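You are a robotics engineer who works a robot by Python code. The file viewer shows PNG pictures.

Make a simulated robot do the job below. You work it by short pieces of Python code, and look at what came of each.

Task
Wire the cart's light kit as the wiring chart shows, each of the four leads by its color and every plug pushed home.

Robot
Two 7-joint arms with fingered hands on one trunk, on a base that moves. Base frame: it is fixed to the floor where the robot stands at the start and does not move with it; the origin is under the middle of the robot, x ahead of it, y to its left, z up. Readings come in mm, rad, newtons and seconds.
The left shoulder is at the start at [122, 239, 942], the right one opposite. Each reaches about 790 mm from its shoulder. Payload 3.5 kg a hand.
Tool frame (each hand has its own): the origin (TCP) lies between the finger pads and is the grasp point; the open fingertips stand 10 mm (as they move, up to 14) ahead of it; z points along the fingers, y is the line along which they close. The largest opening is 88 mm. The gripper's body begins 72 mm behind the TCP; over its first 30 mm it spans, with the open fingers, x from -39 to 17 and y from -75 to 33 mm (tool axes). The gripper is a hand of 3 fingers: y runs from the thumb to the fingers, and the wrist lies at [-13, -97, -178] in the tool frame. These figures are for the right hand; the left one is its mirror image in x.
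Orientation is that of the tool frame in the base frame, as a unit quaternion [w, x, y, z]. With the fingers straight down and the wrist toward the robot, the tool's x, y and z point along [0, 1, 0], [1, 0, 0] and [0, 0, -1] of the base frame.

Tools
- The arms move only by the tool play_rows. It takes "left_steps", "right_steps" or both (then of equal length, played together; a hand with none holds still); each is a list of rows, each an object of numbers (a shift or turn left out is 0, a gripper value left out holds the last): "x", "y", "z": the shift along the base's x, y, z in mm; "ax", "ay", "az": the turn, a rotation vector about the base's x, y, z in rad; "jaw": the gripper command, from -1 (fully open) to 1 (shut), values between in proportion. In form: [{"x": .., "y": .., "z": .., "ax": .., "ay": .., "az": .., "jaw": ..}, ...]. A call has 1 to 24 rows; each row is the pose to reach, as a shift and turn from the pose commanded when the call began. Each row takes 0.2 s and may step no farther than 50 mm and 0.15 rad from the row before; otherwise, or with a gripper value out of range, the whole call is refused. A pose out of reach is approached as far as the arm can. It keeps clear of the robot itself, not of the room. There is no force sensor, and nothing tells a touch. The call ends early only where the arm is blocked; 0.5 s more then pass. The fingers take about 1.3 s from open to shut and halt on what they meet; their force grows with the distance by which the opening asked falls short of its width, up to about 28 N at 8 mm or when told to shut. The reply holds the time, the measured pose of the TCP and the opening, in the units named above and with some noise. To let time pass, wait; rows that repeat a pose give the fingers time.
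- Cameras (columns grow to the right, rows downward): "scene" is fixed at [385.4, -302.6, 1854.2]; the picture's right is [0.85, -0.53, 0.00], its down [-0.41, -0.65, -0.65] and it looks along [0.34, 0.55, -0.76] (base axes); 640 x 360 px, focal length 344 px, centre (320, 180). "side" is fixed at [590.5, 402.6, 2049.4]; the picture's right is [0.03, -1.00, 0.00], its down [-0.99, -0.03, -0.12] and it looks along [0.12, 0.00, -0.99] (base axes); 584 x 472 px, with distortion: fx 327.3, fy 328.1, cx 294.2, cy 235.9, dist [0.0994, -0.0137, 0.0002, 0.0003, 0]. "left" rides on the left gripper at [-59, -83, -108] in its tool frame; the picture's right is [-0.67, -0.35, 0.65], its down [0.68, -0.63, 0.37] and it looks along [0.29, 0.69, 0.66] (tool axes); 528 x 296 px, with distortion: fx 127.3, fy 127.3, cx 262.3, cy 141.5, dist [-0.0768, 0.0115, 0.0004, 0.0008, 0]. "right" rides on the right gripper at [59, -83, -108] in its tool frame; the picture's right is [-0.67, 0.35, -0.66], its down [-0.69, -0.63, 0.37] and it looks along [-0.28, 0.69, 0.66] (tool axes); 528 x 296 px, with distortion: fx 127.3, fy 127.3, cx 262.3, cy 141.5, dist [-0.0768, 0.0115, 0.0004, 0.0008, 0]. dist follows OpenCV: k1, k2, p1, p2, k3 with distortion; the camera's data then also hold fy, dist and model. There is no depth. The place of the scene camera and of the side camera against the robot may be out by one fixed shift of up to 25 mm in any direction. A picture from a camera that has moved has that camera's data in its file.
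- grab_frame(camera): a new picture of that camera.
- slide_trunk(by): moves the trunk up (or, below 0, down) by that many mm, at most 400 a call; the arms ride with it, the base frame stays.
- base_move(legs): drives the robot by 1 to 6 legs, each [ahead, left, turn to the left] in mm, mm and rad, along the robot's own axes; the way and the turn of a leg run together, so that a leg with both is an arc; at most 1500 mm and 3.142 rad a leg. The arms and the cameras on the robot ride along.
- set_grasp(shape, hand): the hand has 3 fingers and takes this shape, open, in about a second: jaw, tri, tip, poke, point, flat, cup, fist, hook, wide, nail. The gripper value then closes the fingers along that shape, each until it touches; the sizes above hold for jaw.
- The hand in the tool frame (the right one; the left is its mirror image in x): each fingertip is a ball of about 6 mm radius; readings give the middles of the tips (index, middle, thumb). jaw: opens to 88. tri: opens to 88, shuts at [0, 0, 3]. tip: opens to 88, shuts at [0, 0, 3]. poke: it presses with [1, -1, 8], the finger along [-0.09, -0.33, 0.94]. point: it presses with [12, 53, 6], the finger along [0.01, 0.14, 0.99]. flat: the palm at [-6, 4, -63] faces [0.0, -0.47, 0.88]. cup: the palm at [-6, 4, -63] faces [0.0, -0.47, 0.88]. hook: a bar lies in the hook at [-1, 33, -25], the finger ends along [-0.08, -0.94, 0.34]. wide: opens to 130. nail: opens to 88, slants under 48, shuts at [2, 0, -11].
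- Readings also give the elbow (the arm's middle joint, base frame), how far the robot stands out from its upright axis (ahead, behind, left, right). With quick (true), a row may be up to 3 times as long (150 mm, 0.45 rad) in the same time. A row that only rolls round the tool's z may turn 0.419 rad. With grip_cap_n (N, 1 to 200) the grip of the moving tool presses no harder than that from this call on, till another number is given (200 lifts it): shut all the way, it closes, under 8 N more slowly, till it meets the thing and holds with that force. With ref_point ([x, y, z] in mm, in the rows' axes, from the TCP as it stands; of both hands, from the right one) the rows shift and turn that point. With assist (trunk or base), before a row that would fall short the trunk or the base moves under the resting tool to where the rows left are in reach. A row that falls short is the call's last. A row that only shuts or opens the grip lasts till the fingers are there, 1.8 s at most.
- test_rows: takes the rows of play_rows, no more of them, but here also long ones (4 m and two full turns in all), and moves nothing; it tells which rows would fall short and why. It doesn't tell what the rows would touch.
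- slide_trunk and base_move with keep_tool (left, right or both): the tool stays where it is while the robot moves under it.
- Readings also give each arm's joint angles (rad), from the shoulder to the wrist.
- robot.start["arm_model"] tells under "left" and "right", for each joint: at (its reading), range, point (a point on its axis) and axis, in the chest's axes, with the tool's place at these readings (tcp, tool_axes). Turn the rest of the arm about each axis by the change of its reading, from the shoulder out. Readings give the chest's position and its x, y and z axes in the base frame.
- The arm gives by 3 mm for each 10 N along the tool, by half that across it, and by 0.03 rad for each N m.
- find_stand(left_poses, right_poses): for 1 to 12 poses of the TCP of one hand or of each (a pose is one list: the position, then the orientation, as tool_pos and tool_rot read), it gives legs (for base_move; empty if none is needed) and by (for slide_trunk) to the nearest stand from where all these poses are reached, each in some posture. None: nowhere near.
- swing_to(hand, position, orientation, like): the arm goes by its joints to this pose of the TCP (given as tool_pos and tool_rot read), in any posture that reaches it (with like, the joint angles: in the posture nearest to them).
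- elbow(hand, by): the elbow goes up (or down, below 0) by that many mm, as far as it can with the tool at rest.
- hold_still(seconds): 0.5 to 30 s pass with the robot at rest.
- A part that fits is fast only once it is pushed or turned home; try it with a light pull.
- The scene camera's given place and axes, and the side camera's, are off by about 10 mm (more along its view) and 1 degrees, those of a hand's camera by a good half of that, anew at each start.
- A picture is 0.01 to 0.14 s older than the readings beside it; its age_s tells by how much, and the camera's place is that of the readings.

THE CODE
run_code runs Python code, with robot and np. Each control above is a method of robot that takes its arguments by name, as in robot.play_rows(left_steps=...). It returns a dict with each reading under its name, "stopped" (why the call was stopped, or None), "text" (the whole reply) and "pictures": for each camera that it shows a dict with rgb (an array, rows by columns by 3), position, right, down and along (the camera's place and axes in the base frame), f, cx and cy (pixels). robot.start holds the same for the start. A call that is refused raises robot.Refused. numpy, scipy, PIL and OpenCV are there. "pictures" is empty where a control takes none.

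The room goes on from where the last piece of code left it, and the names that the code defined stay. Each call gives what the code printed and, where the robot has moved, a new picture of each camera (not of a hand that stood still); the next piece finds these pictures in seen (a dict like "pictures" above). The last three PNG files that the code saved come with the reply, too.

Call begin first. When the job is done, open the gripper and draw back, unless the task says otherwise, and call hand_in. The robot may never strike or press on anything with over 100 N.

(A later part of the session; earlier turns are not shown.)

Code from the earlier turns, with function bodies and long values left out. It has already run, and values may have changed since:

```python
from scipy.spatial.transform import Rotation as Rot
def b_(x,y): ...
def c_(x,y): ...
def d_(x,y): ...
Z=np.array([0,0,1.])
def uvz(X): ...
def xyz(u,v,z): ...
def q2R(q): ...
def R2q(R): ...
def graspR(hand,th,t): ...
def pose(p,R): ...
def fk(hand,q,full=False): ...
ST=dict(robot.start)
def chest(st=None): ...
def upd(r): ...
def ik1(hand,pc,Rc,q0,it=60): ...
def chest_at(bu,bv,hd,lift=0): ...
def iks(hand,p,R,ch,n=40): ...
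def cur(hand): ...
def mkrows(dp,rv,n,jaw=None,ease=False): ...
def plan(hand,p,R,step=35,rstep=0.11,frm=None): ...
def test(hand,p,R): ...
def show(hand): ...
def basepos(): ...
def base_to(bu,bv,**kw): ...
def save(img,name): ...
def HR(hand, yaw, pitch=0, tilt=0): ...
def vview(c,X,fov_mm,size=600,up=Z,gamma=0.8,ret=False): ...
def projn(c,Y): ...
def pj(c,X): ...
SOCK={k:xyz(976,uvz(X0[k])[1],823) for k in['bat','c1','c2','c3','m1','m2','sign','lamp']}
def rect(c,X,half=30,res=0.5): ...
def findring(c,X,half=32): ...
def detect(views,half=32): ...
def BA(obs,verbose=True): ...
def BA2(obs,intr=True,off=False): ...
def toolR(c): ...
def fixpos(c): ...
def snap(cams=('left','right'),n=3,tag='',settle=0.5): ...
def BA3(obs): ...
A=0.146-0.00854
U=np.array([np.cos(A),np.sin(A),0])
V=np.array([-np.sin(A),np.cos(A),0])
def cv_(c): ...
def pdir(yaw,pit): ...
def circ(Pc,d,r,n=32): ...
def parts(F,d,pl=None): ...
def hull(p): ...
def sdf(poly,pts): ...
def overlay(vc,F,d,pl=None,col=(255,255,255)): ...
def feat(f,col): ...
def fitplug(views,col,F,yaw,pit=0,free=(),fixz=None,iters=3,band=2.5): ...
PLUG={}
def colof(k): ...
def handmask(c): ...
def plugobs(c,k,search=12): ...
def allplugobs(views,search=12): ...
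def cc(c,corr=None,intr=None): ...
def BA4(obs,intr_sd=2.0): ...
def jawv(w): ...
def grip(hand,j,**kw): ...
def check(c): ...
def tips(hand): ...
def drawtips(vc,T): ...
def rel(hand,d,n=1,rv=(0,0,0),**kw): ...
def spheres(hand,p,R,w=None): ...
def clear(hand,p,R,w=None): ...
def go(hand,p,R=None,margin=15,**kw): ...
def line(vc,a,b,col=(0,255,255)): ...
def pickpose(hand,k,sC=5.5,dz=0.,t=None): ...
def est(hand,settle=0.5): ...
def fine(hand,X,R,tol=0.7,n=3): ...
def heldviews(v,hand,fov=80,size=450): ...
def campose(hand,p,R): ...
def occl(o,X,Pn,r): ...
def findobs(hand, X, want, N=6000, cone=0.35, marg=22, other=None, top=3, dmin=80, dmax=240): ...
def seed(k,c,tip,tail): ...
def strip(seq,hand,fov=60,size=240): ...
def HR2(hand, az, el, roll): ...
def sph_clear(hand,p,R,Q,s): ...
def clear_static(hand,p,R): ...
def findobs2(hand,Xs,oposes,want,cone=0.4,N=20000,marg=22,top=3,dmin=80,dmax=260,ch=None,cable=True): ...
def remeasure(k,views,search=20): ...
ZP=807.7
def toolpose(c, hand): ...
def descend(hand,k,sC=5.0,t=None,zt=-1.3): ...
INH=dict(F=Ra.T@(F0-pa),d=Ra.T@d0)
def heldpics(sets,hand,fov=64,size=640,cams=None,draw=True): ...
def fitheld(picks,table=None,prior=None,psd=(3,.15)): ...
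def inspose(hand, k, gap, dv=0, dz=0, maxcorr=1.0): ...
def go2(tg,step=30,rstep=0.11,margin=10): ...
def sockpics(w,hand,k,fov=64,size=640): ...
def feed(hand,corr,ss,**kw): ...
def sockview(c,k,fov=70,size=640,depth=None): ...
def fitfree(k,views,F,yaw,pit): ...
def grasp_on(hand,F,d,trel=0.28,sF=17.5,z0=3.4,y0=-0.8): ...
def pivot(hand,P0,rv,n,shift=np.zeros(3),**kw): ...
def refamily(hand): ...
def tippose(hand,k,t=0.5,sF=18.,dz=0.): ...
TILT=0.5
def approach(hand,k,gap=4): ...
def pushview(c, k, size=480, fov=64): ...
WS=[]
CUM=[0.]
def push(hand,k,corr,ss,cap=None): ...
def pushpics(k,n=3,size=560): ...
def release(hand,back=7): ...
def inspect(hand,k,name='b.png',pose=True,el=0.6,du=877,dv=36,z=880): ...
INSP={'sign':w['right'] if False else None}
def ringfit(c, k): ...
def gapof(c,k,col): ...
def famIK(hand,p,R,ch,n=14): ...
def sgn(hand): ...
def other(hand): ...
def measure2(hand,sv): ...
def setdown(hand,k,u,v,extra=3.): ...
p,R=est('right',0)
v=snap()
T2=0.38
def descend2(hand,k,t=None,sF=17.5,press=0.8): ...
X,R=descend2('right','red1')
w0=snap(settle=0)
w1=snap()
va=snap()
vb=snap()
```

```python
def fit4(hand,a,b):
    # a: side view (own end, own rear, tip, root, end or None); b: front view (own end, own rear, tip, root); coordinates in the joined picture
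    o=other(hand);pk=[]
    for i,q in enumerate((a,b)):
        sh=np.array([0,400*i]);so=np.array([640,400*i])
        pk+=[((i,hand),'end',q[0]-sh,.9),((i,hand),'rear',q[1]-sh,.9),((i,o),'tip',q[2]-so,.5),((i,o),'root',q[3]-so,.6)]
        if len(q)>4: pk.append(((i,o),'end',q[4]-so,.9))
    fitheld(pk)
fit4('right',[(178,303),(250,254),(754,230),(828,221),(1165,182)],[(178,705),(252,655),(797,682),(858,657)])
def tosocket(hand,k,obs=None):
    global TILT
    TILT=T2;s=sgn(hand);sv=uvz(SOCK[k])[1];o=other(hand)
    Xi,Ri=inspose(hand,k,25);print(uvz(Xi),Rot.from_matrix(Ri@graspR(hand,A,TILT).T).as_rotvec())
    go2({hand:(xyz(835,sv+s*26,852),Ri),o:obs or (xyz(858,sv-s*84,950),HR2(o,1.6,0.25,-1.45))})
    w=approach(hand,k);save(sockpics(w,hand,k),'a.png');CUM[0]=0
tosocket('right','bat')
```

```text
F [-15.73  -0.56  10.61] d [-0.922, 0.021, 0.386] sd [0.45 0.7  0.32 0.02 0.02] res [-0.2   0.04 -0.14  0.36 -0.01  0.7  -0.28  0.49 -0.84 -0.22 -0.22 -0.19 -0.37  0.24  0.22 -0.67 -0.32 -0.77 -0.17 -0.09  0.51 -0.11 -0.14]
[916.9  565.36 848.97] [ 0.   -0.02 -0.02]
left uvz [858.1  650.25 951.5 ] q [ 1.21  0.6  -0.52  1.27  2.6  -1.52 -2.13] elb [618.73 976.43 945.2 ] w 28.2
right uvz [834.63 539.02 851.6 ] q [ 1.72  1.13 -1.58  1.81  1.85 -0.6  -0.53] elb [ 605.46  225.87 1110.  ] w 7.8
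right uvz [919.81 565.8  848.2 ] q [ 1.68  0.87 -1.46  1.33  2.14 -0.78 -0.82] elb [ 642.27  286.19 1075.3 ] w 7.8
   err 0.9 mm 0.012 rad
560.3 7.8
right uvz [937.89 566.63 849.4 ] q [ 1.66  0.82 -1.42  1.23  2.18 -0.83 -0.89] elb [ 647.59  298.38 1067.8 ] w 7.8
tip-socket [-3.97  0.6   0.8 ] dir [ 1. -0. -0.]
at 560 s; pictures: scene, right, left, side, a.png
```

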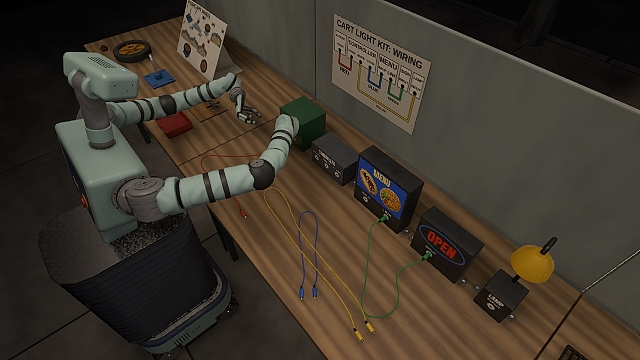

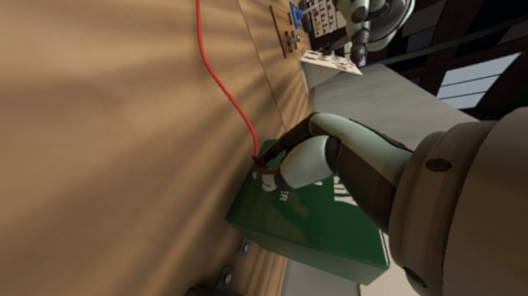

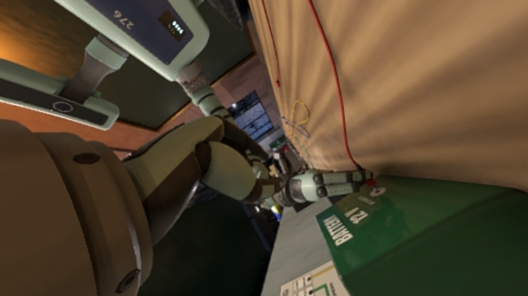

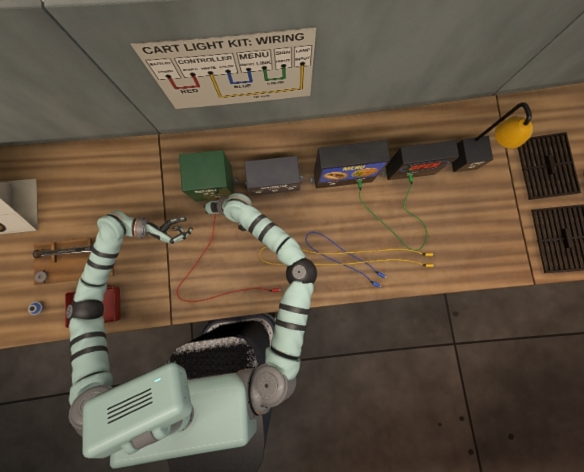

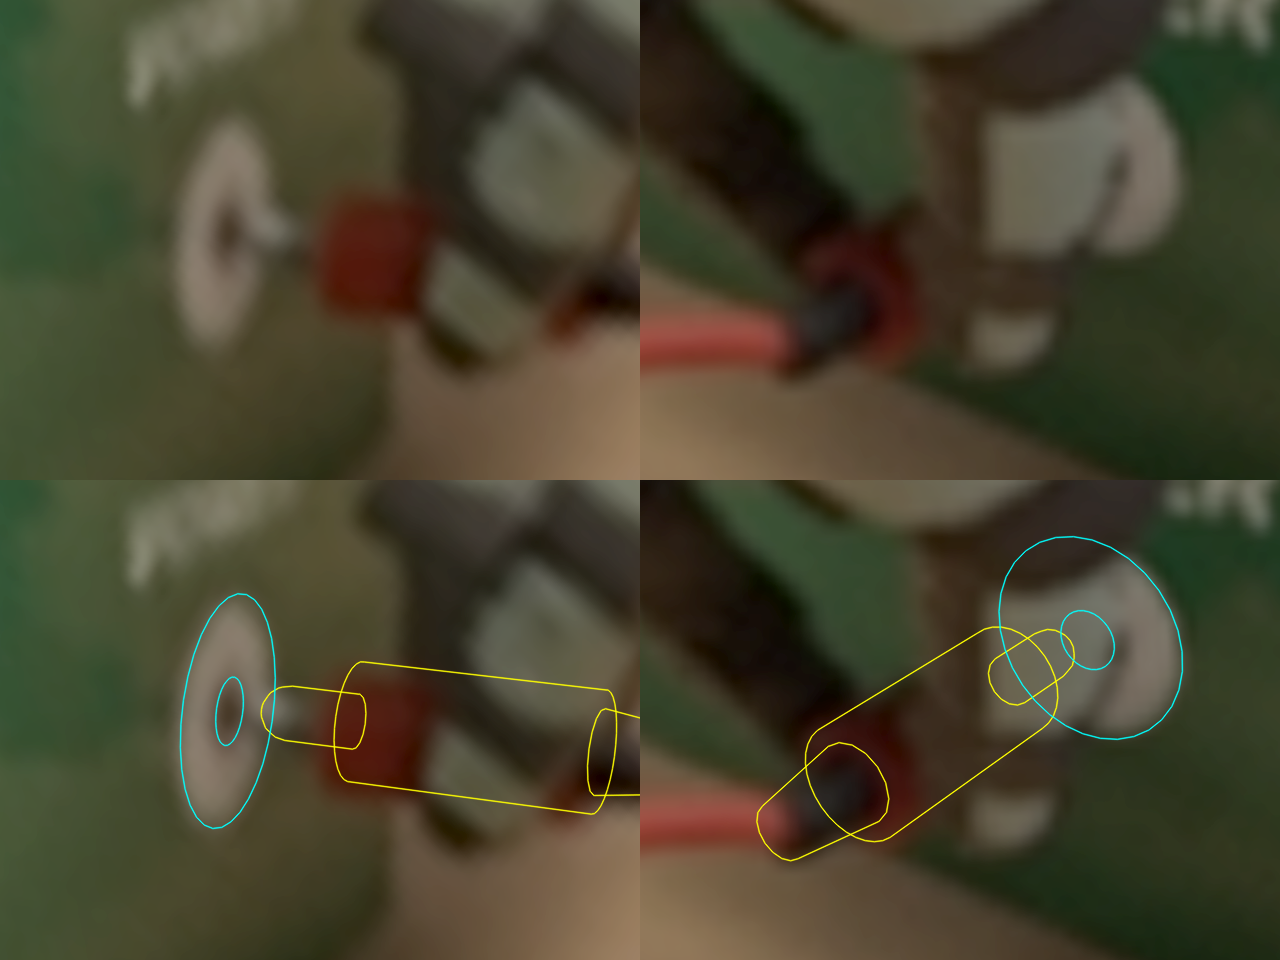

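```python
p,R=est('right',0);INH['F']=INH['F']+R.T@(1.5*U-1.2*Z)
push('right','bat',-0.6*V+0.4*Z,(0,2,4,6),cap=4)
push('right','bat',-0.4*V-0.3*Z,(0,1,3,5),cap=10)
pushpics('bat',2,640)
```

```text
t 561.8 cum 6 tip [ 2.62 -0.87 -1.3 ] w 7.1 [1.4, 9.9, 4.5] [0.8, -10.8, 3.3] chest 48.7
t 563.6 cum 11 tip [6.02 0.35 0.32] w 7.2 [1.1, 9.8, 3.4] [2.1, -10.1, 1.7] chest 48.2
at 564 s; pictures: scene, right, side, a.png
```

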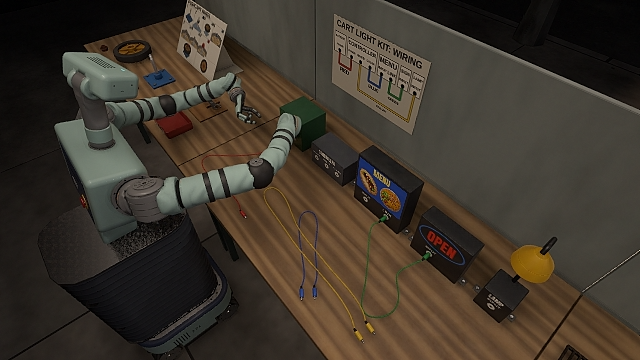

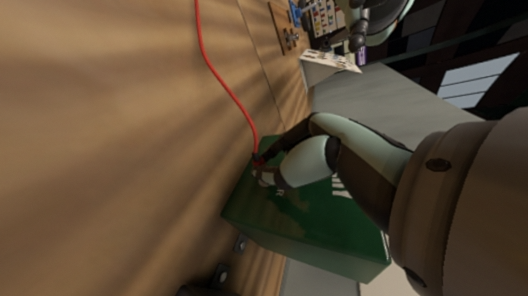

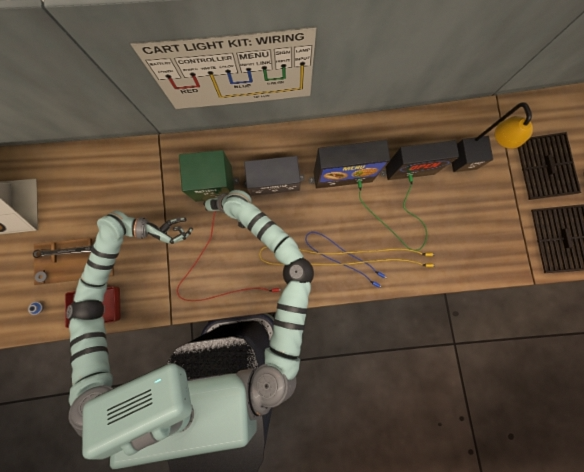

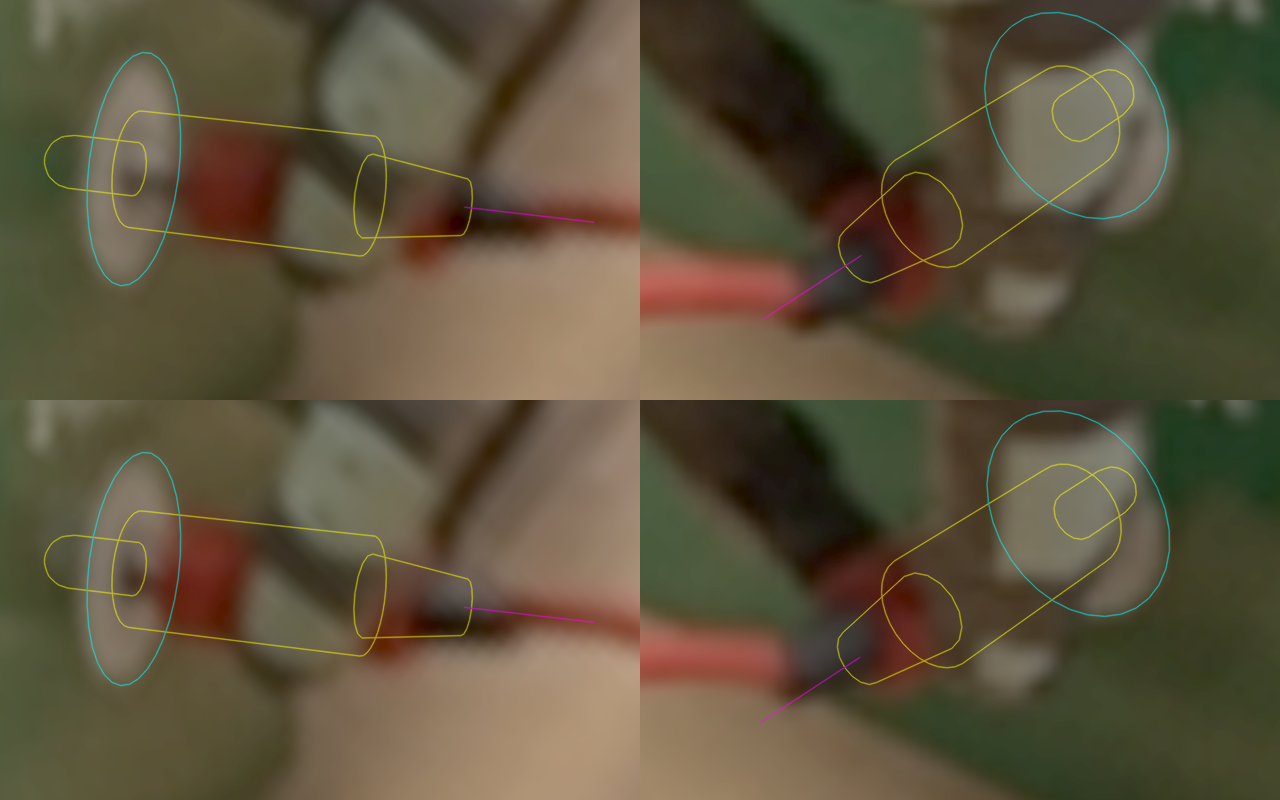

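```python
push('right','bat',-2.6*V-0.8*Z,(0,1,2.5,4),cap=18)
push('right','bat',-0.5*V-0.6*Z,(2,4),cap=22)
pushpics('bat',2,640)
```

```text
t 565.2 cum 15 tip [ 8.95 -0.58 -0.06] w 6.5 [1.0, 8.6, 4.0] [2.0, -9.7, 2.3] chest 45.3
t 566.6 cum 19 tip [13.24 -1.47 -0.13] w 5.7 [1.0, 8.6, 4.0] [2.0, -9.7, 2.3] chest 45.8
at 567 s; pictures: scene, right, side, a.png
```

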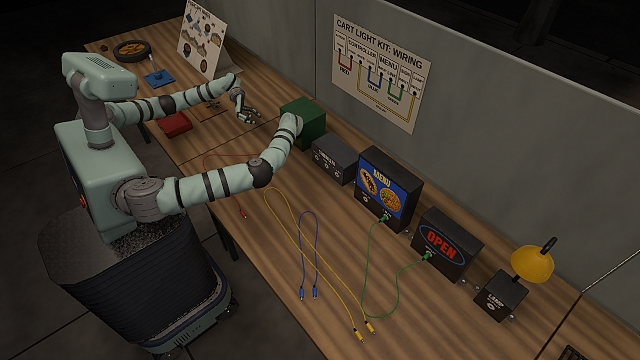

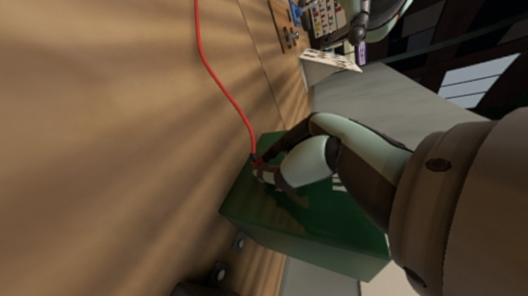

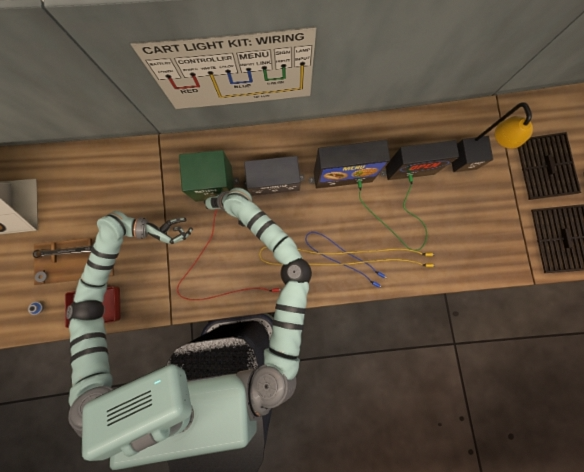

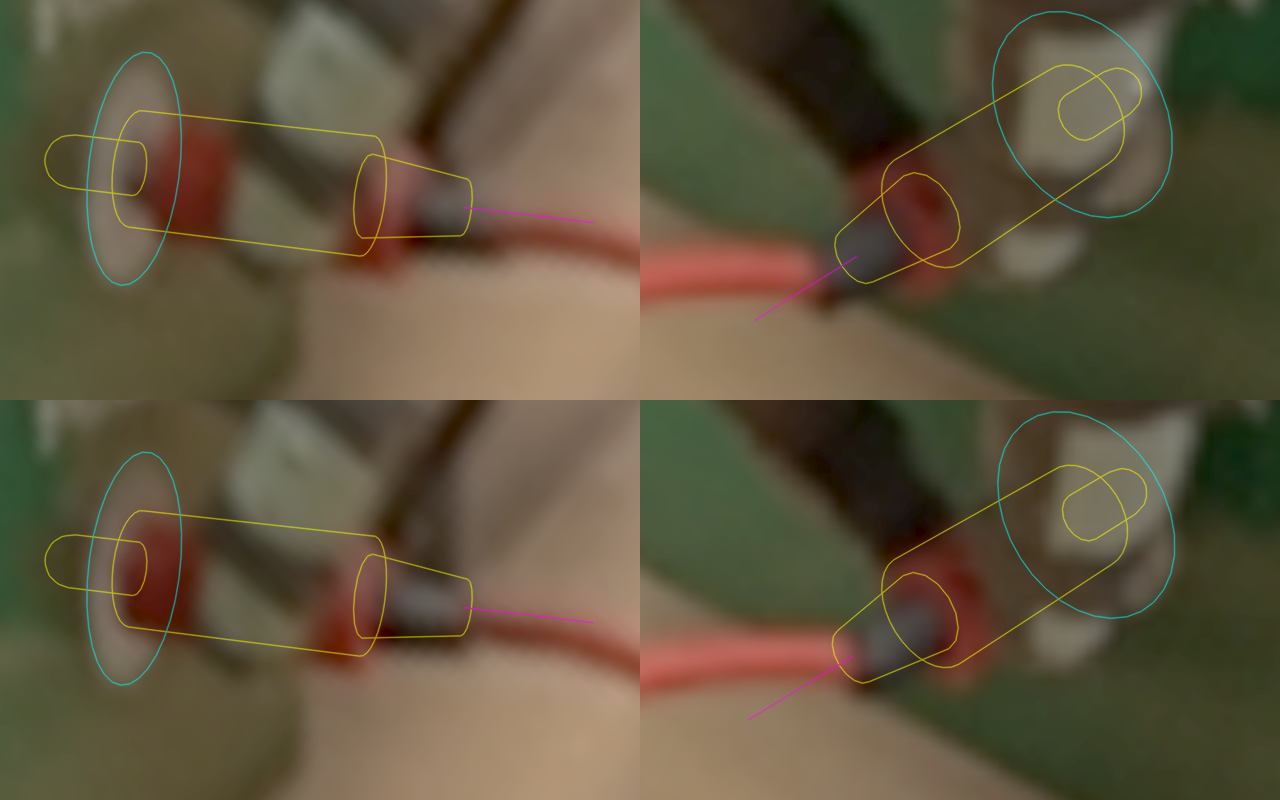

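```python
push('right','bat',0.5*Z,(1.5,3))
def release(hand,back=5):
    rel(hand,-back*U,2);grip(hand,jawv(22));p,R=est(hand);rel(hand,-R[:,2]*35-10*U+15*Z,3)
def finish(hand,k):
    release(hand);pushpics(k,2,560);s=sgn(hand);sv=uvz(SOCK[k])[1]
    go(hand,xyz(830,sv+s*135,930),HR(hand,1.0,0.0,0.3))
    INSP[k]=inspect(other(hand),k);gapof(INSP[k],k,'')
finish('right','bat')
```

```text
t 567.9 cum 22 tip [14.46 -1.07  0.15] w 6.1 [1.0, 8.6, 4.0] [2.0, -9.7, 2.3] chest 45.0
right w 23.9 [[-0.5, 18.6, 3.2], [-6.6, -2.5, -41.4], [0.0, -17.0, 2.9]]
right uvz [829.81 429.75 931.1 ] q [ 1.95  1.45 -1.69  1.97  1.75 -0.76  0.11] elb [ 535.3   176.21 1163.7 ] w 23.5
   err 1.2 mm 0.011 rad
left uvz [876.96 527.51 878.6 ] q [ 1.53  0.23 -0.74  0.71  2.39 -1.64 -2.27] elb [651.51 836.82 996.1 ] w 28.2
   err 1.7 mm 0.005 rad
cam [-52.3  103.52  60.87]
bat ring shift [ 0.78 -0.92] 46 -1.06 edges [-34.06 -25.14   2.96] cam [-59.75  98.79  61.38]
at 576 s; pictures: scene, right, left, side, a.png, b.png
```

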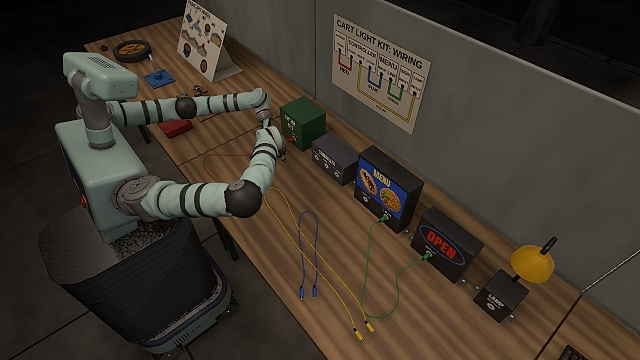

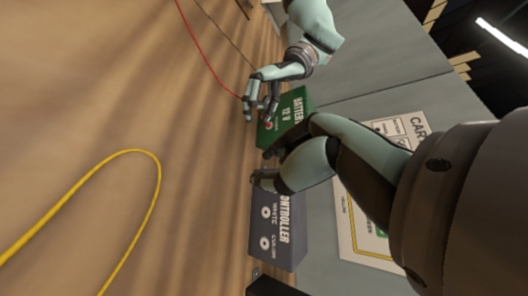

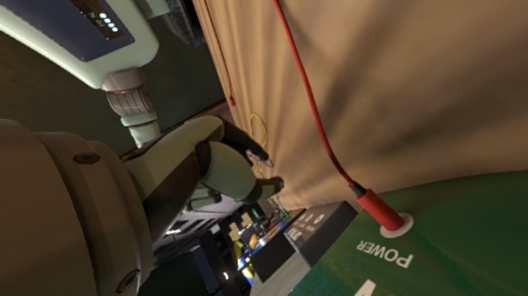

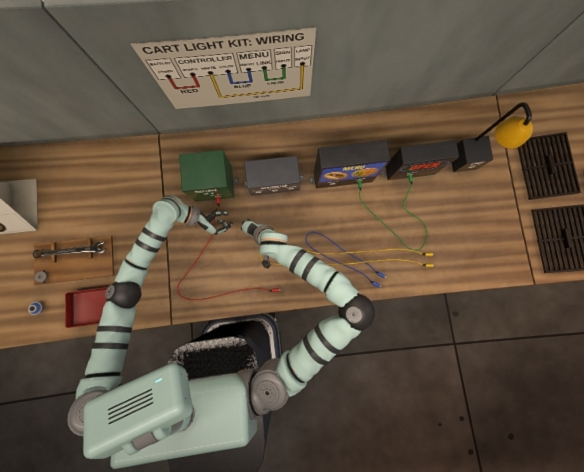

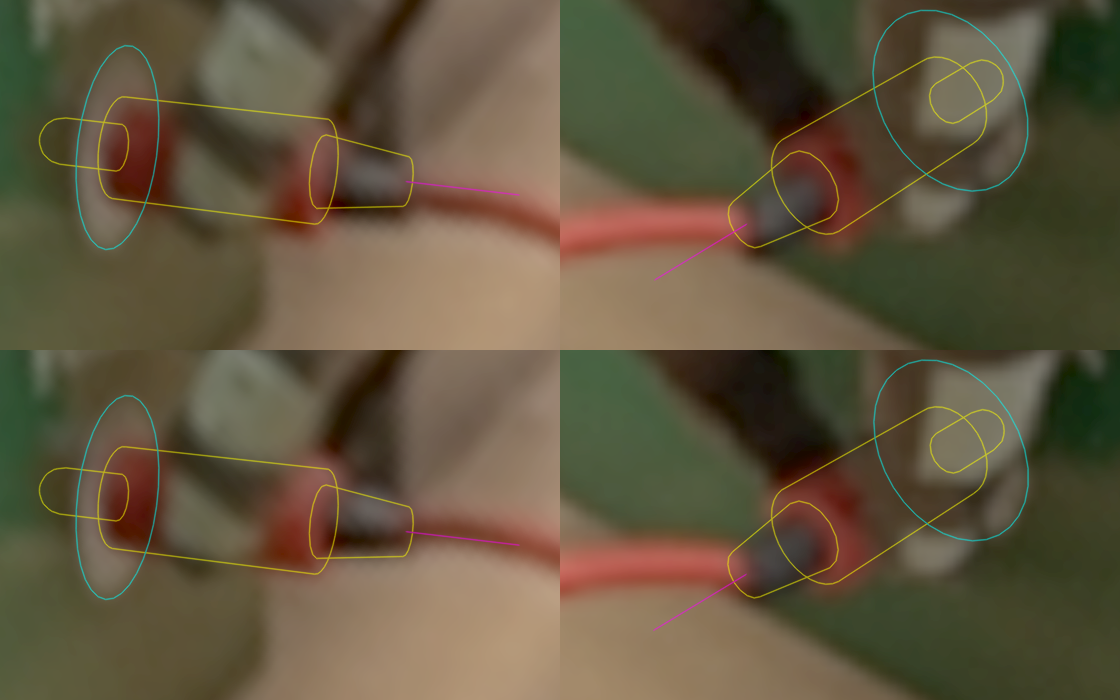

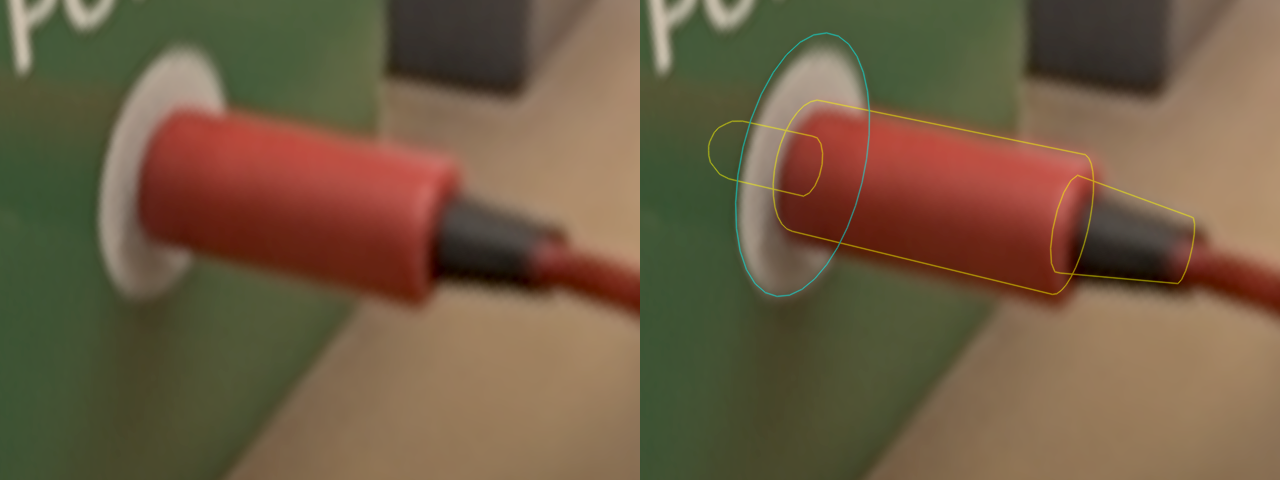

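```python
def unpose(hand):
    p,R=cur(hand);s=sgn(hand);go(hand,p-40*U+70*Z+s*70*V,HR2(hand,1.5,0.4,-1.3),quiet=True)
unpose('left')
go('right',xyz(800,440,930),HR('right',0.6,0.0,0.38),quiet=True)
base_to(132,490)
def lookat(hand,k,search=25):
    X,R=tippose(hand,k,T2);s=sgn(hand)
    go(hand,X+55*Z+pdir(PLUG[k]['yaw'],0)*25,Rot.from_rotvec(-s*0.4*Z).as_matrix()@R,quiet=True);va=snap((hand,))
    go(hand,X+45*Z,R);v=snap()
    save(remeasure(k,[va[hand],v[hand],v[other(hand)]],search),'a.png');return v
v=lookat('right','red2',40)
```

```text
base [132.08 487.     0.01]
right uvz [609.02 398.3  855.7 ] q [ 2.12  0.71 -1.88  2.12  1.69 -1.81  2.4 ] elb [ 526.47  210.24 1183.1 ] w 23.5
   err 0.9 mm 0.004 rad
red2 3 views [607.77 391.93 807.68] yaw -1.601 e 0.17 moved [-0.5  -0.09 -1.28] -0.012
at 585 s; pictures: scene, right, left, side, a.png
```

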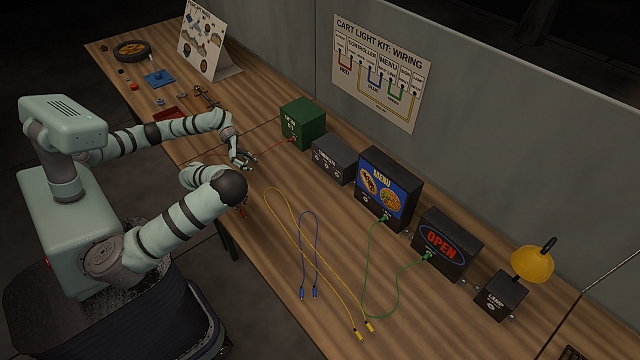

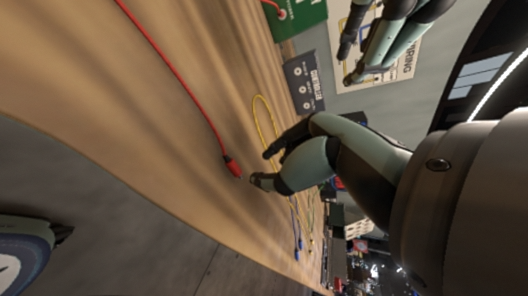

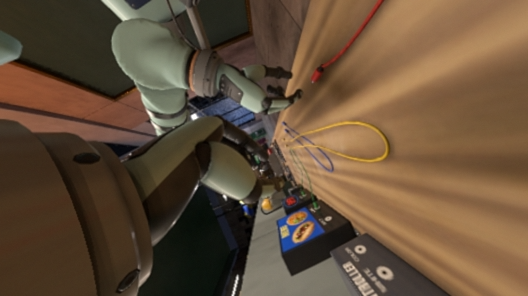

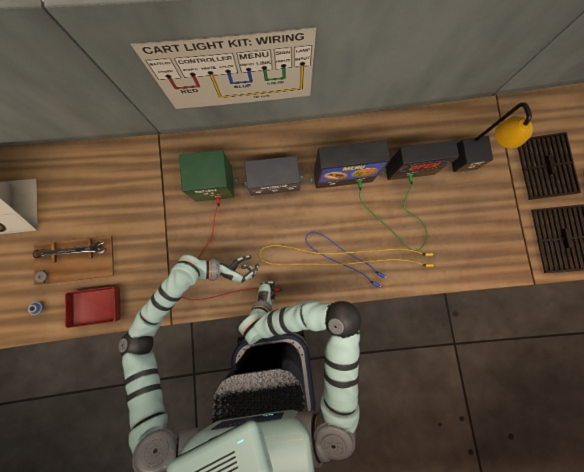

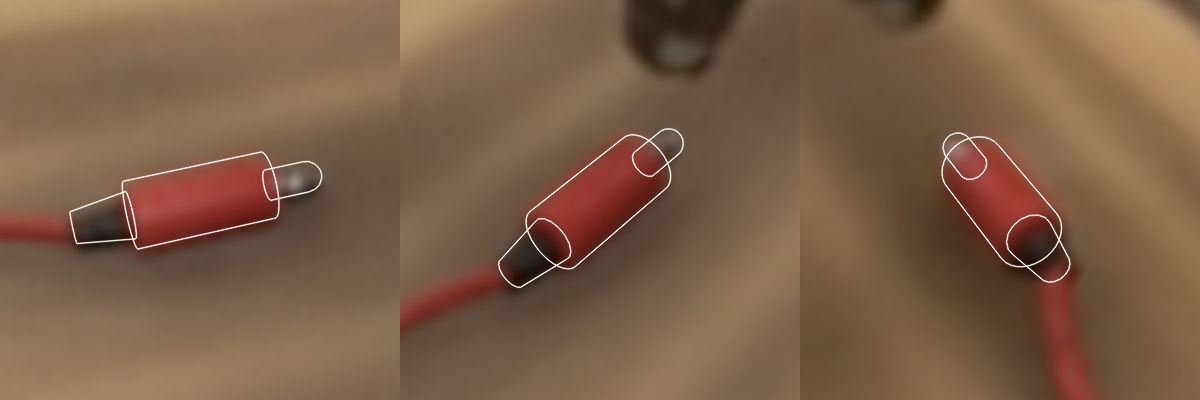

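```python
def pick(hand,k,sF=17.0):
    X,R=descend2(hand,k,sF=sF)
    grip(hand,1.0,grip_cap_n=2);upd(robot.hold_still(seconds=0.5))
    rel(hand,15*Z,3,grip_cap_n=3);w=snap((hand,));print(ST['time'],ST[hand+'_grip_width'],ST[hand+'_fingertips'])
    return heldpics([w],hand,size=560)
go('left',xyz(767,425,965),HR2('left',1.33,0.12,-0.9))
save(pick('right','red2'),'b.png')
go('right',xyz(650,385,838),graspR('right',A-0.8,T2),step=20,rstep=.12,margin=2,quiet=True)
go('right',xyz(702,370,848),graspR('right',A,T2),step=20,rstep=.12,margin=10,quiet=True)
base_to(260,490)
va,vb=measure2('right',414)
```

```text
left uvz [767.36 424.15 965.9 ] q [ 1.22  0.46 -0.56  1.28  2.34 -0.94 -1.75] elb [497.76 781.36 931.4 ] w 28.2
   err 1.3 mm 0.006 rad
fine 1 [-0.39 -0.1  -0.11] [3.86 2.25 0.24]
fine 2 [0.4  1.47 0.58] [5.78 0.4  0.23]
at [-0.16  0.45  0.46] [808.66 850.95 808.3 ]
right w 5.6 [[1.1, 11.5, 4.5], [-7.2, -3.1, -40.2], [-0.9, -10.4, 3.7]]
597.2 6.3 [[1.5, 10.8, 3.9], [-6.6, -3.3, -44.3], [0.5, -10.3, 2.5]]
base [259.49 488.55   0.01]
606.4 8.7 [[1.5, 10.8, 3.9], [-6.4, -2.8, -45.6], [-1.3, -10.8, 1.5]]
right uvz [796.21 402.09 854.3 ] q [ 1.71  1.11 -1.56  1.73  2.52 -0.88 -1.33] elb [ 613.35   82.94 1107.4 ] w 8.7
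left uvz [894.68 424.31 965.4 ] q [ 1.23  0.46 -0.57  1.28  2.34 -0.93 -1.75] elb [626.17 786.42 931.4 ] w 28.2
at 606 s; pictures: scene, right, left, side, b.png, a.png
```

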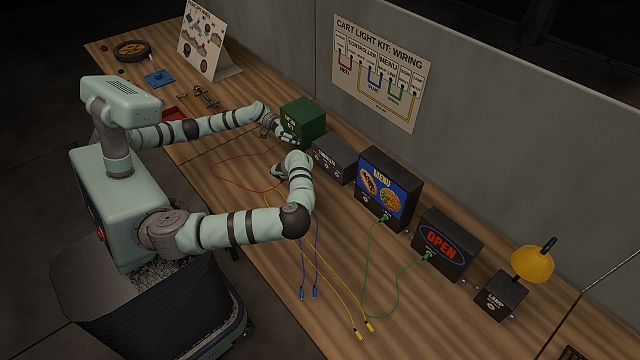

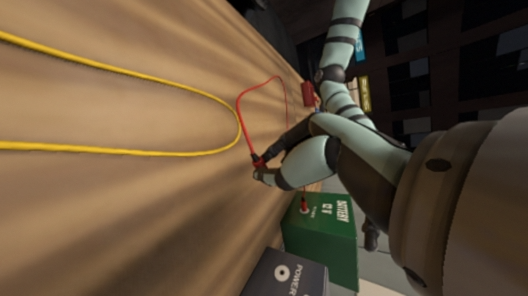

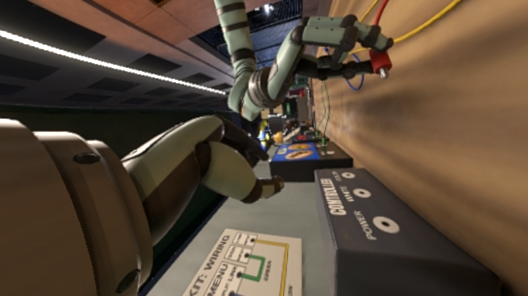

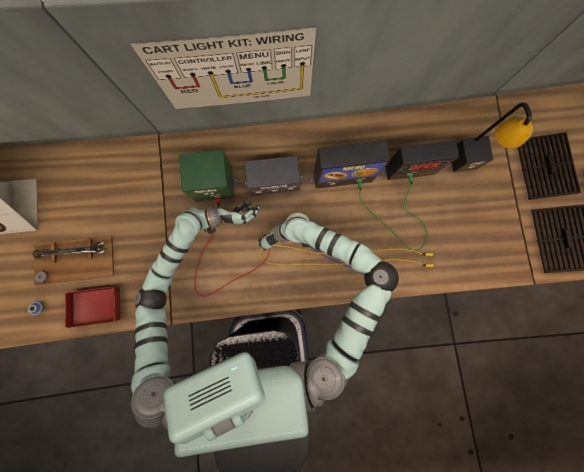

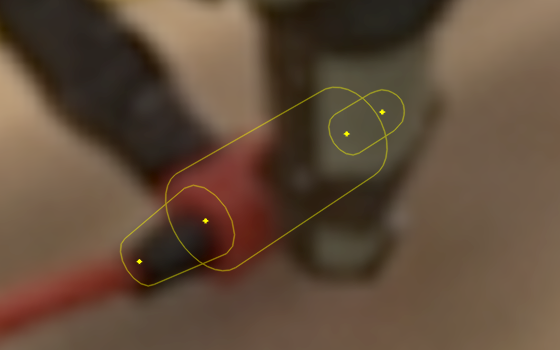

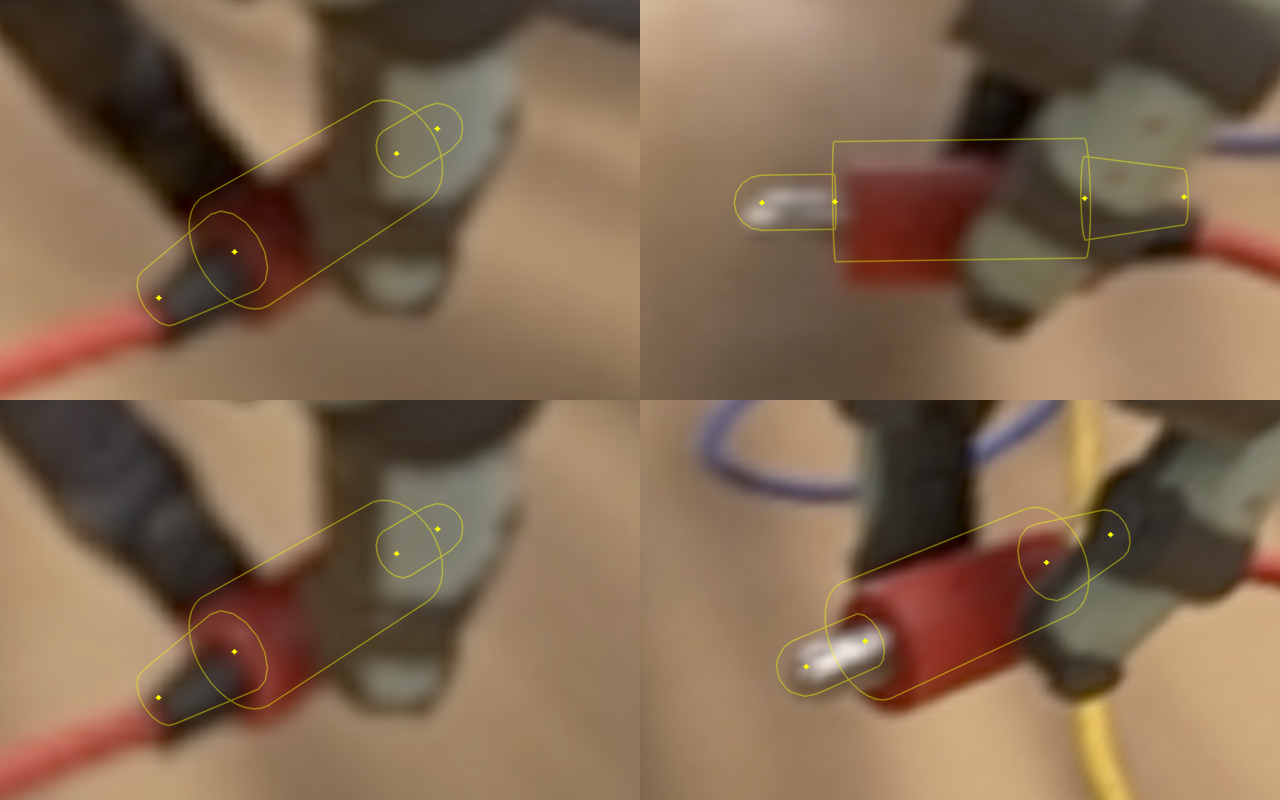

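```python
fit4('right',[(163,318),(236,266),(766,215),(843,221),(1197,236)],[(163,717),(238,665),(818,673),(872,648)])
tosocket('right','c1')
```

```text
F [-13.97   0.55   9.74] d [-0.944, 0.025, 0.329] sd [0.34 0.58 0.32 0.02 0.02] res [-0.61  0.54 -0.62  0.59 -0.1  -0.33 -0.74 -1.08 -1.24 -1.78 -0.64  0.6  -0.85  0.68 -0.24  0.47  0.36  0.64  0.26  0.28  0.28  0.3  -0.16]
[918.87 414.22 849.9 ] [-0.01  0.04 -0.02]
left uvz [858.3  501.42 950.7 ] q [ 1.19  0.57 -0.48  1.27  2.57 -1.55 -2.1 ] elb [616.9 820.1 940. ] w 28.2
right uvz [835.13 389.34 852.3 ] q [ 1.91  1.1  -1.85  1.77  2.13 -0.48 -0.75] elb [ 611.22   92.32 1147.3 ] w 8.7
right uvz [920.96 415.02 851.9 ] q [ 1.79  0.87 -1.66  1.29  2.4  -0.73 -0.95] elb [ 648.49  147.93 1103.5 ] w 8.7
   err 2.3 mm 0.005 rad
612.0 8.7
right uvz [941.84 412.74 848.8 ] q [ 1.76  0.81 -1.6   1.15  2.44 -0.81 -1.01] elb [ 656.34  160.17 1088.7 ] w 8.7
tip-socket [-2.06 -1.41 -1.06] dir [ 1. -0. -0.]
at 612 s; pictures: scene, right, left, side, a.png
```

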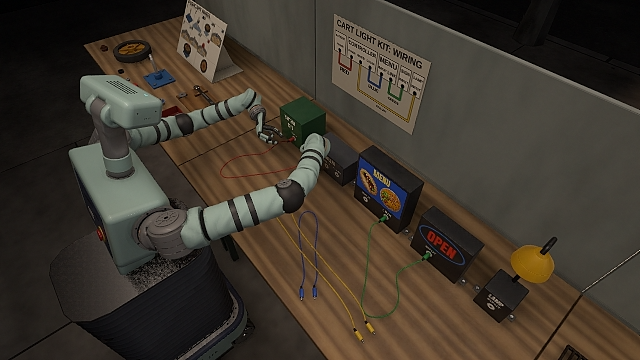

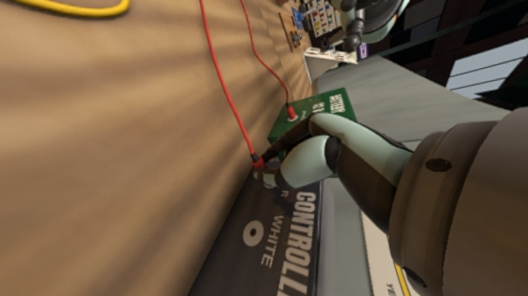

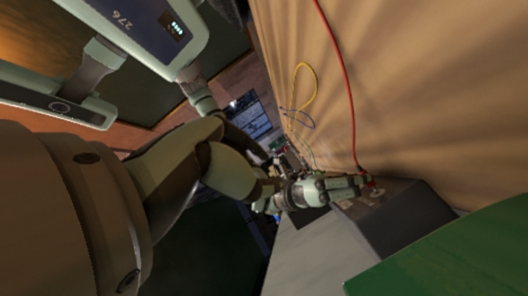

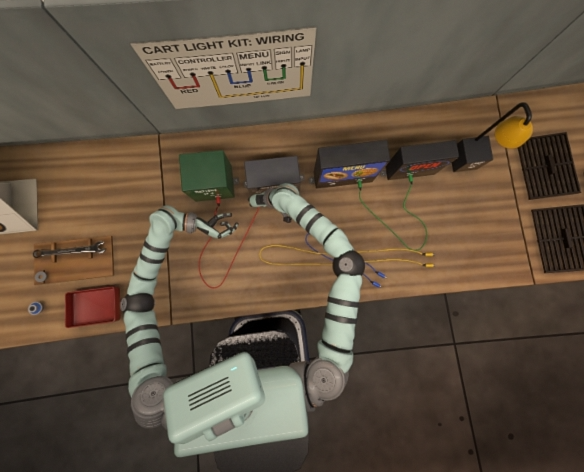

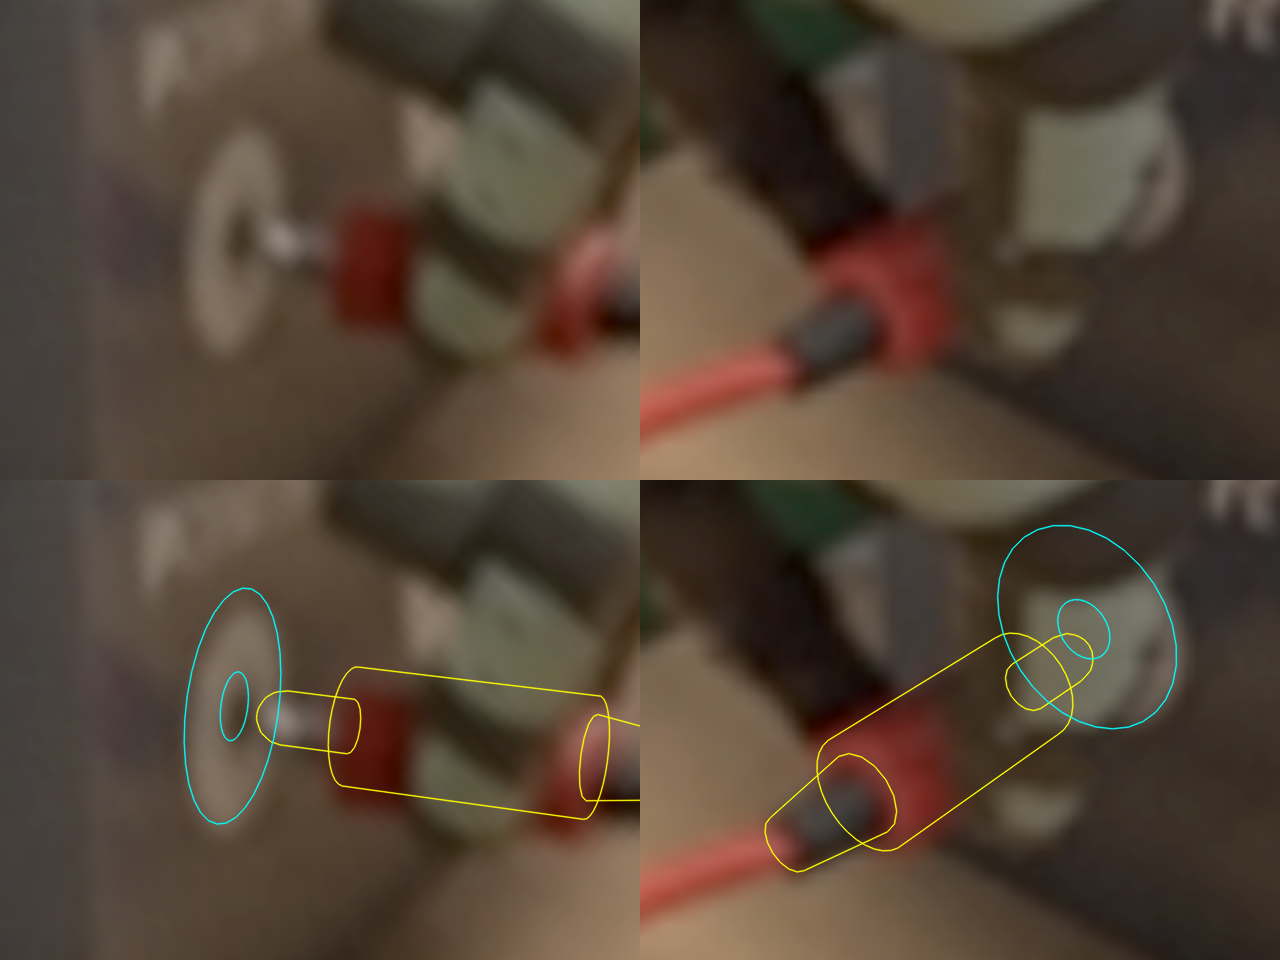

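```python
import inspect as _I
push('right','c1',1.3*V+1.3*Z,(0,0,2,4,6),cap=4)
pushpics('c1',1,640)
```

```text
t 613.9 cum 6 tip [2.52 0.52 0.29] w 8.9 [0.1, 10.0, 3.4] [-0.5, -10.8, 2.9] chest 48.3
at 614 s; pictures: scene, right, side, a.png
```

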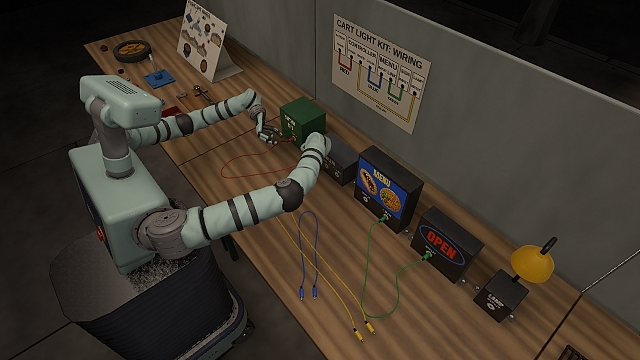

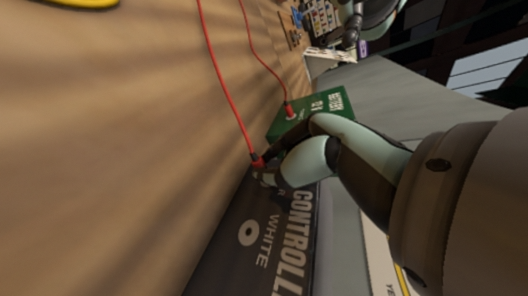

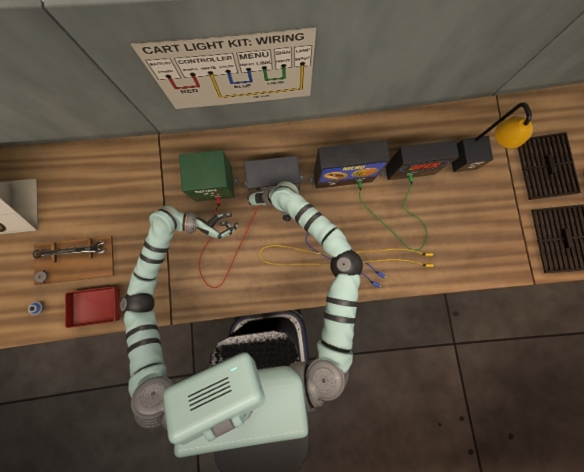

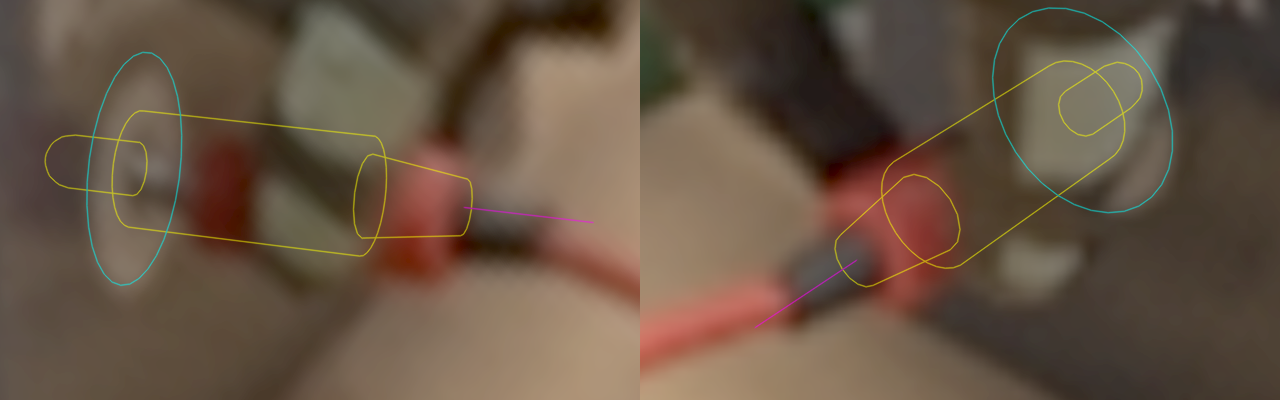

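```python
push('right','c1',0.2*Z-0.4*V,(0,1,3,5),cap=10)
pushpics('c1',2,640)
```

```text
t 615.7 cum 11 tip [6.67 1.02 0.47] w 8.8 [0.5, 8.7, 3.6] [0.7, -8.8, 2.5] chest 47.9
at 616 s; pictures: scene, right, side, a.png
```

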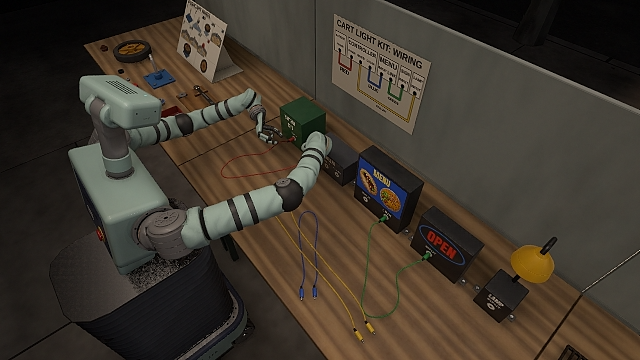

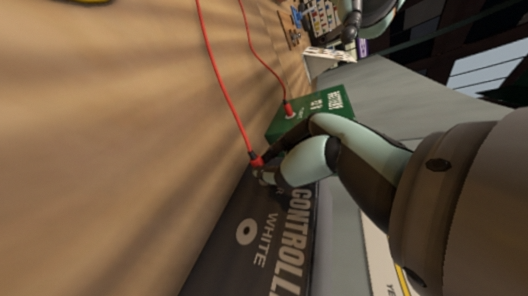

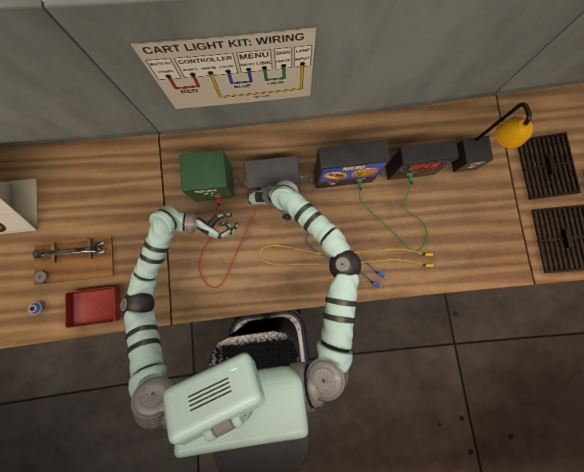

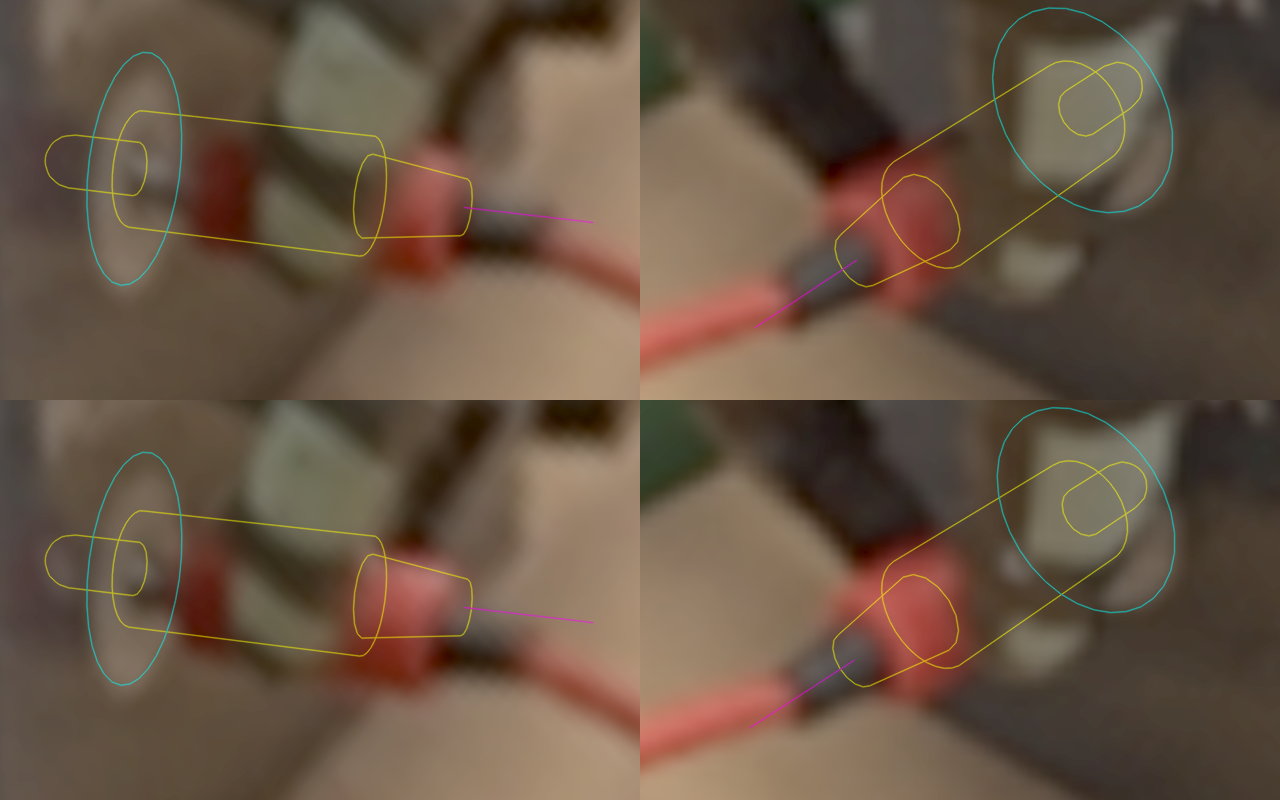

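```python
for h in WS[-1]: print(h,uvz(cv_(WS[-1][h])['position']-SOCK['c1']))
```

```text
left [-101.6   225.66   82.48]
right [-111.05  -79.96   83.76]
at 616 s; pictures: none, as the robot has not moved
```

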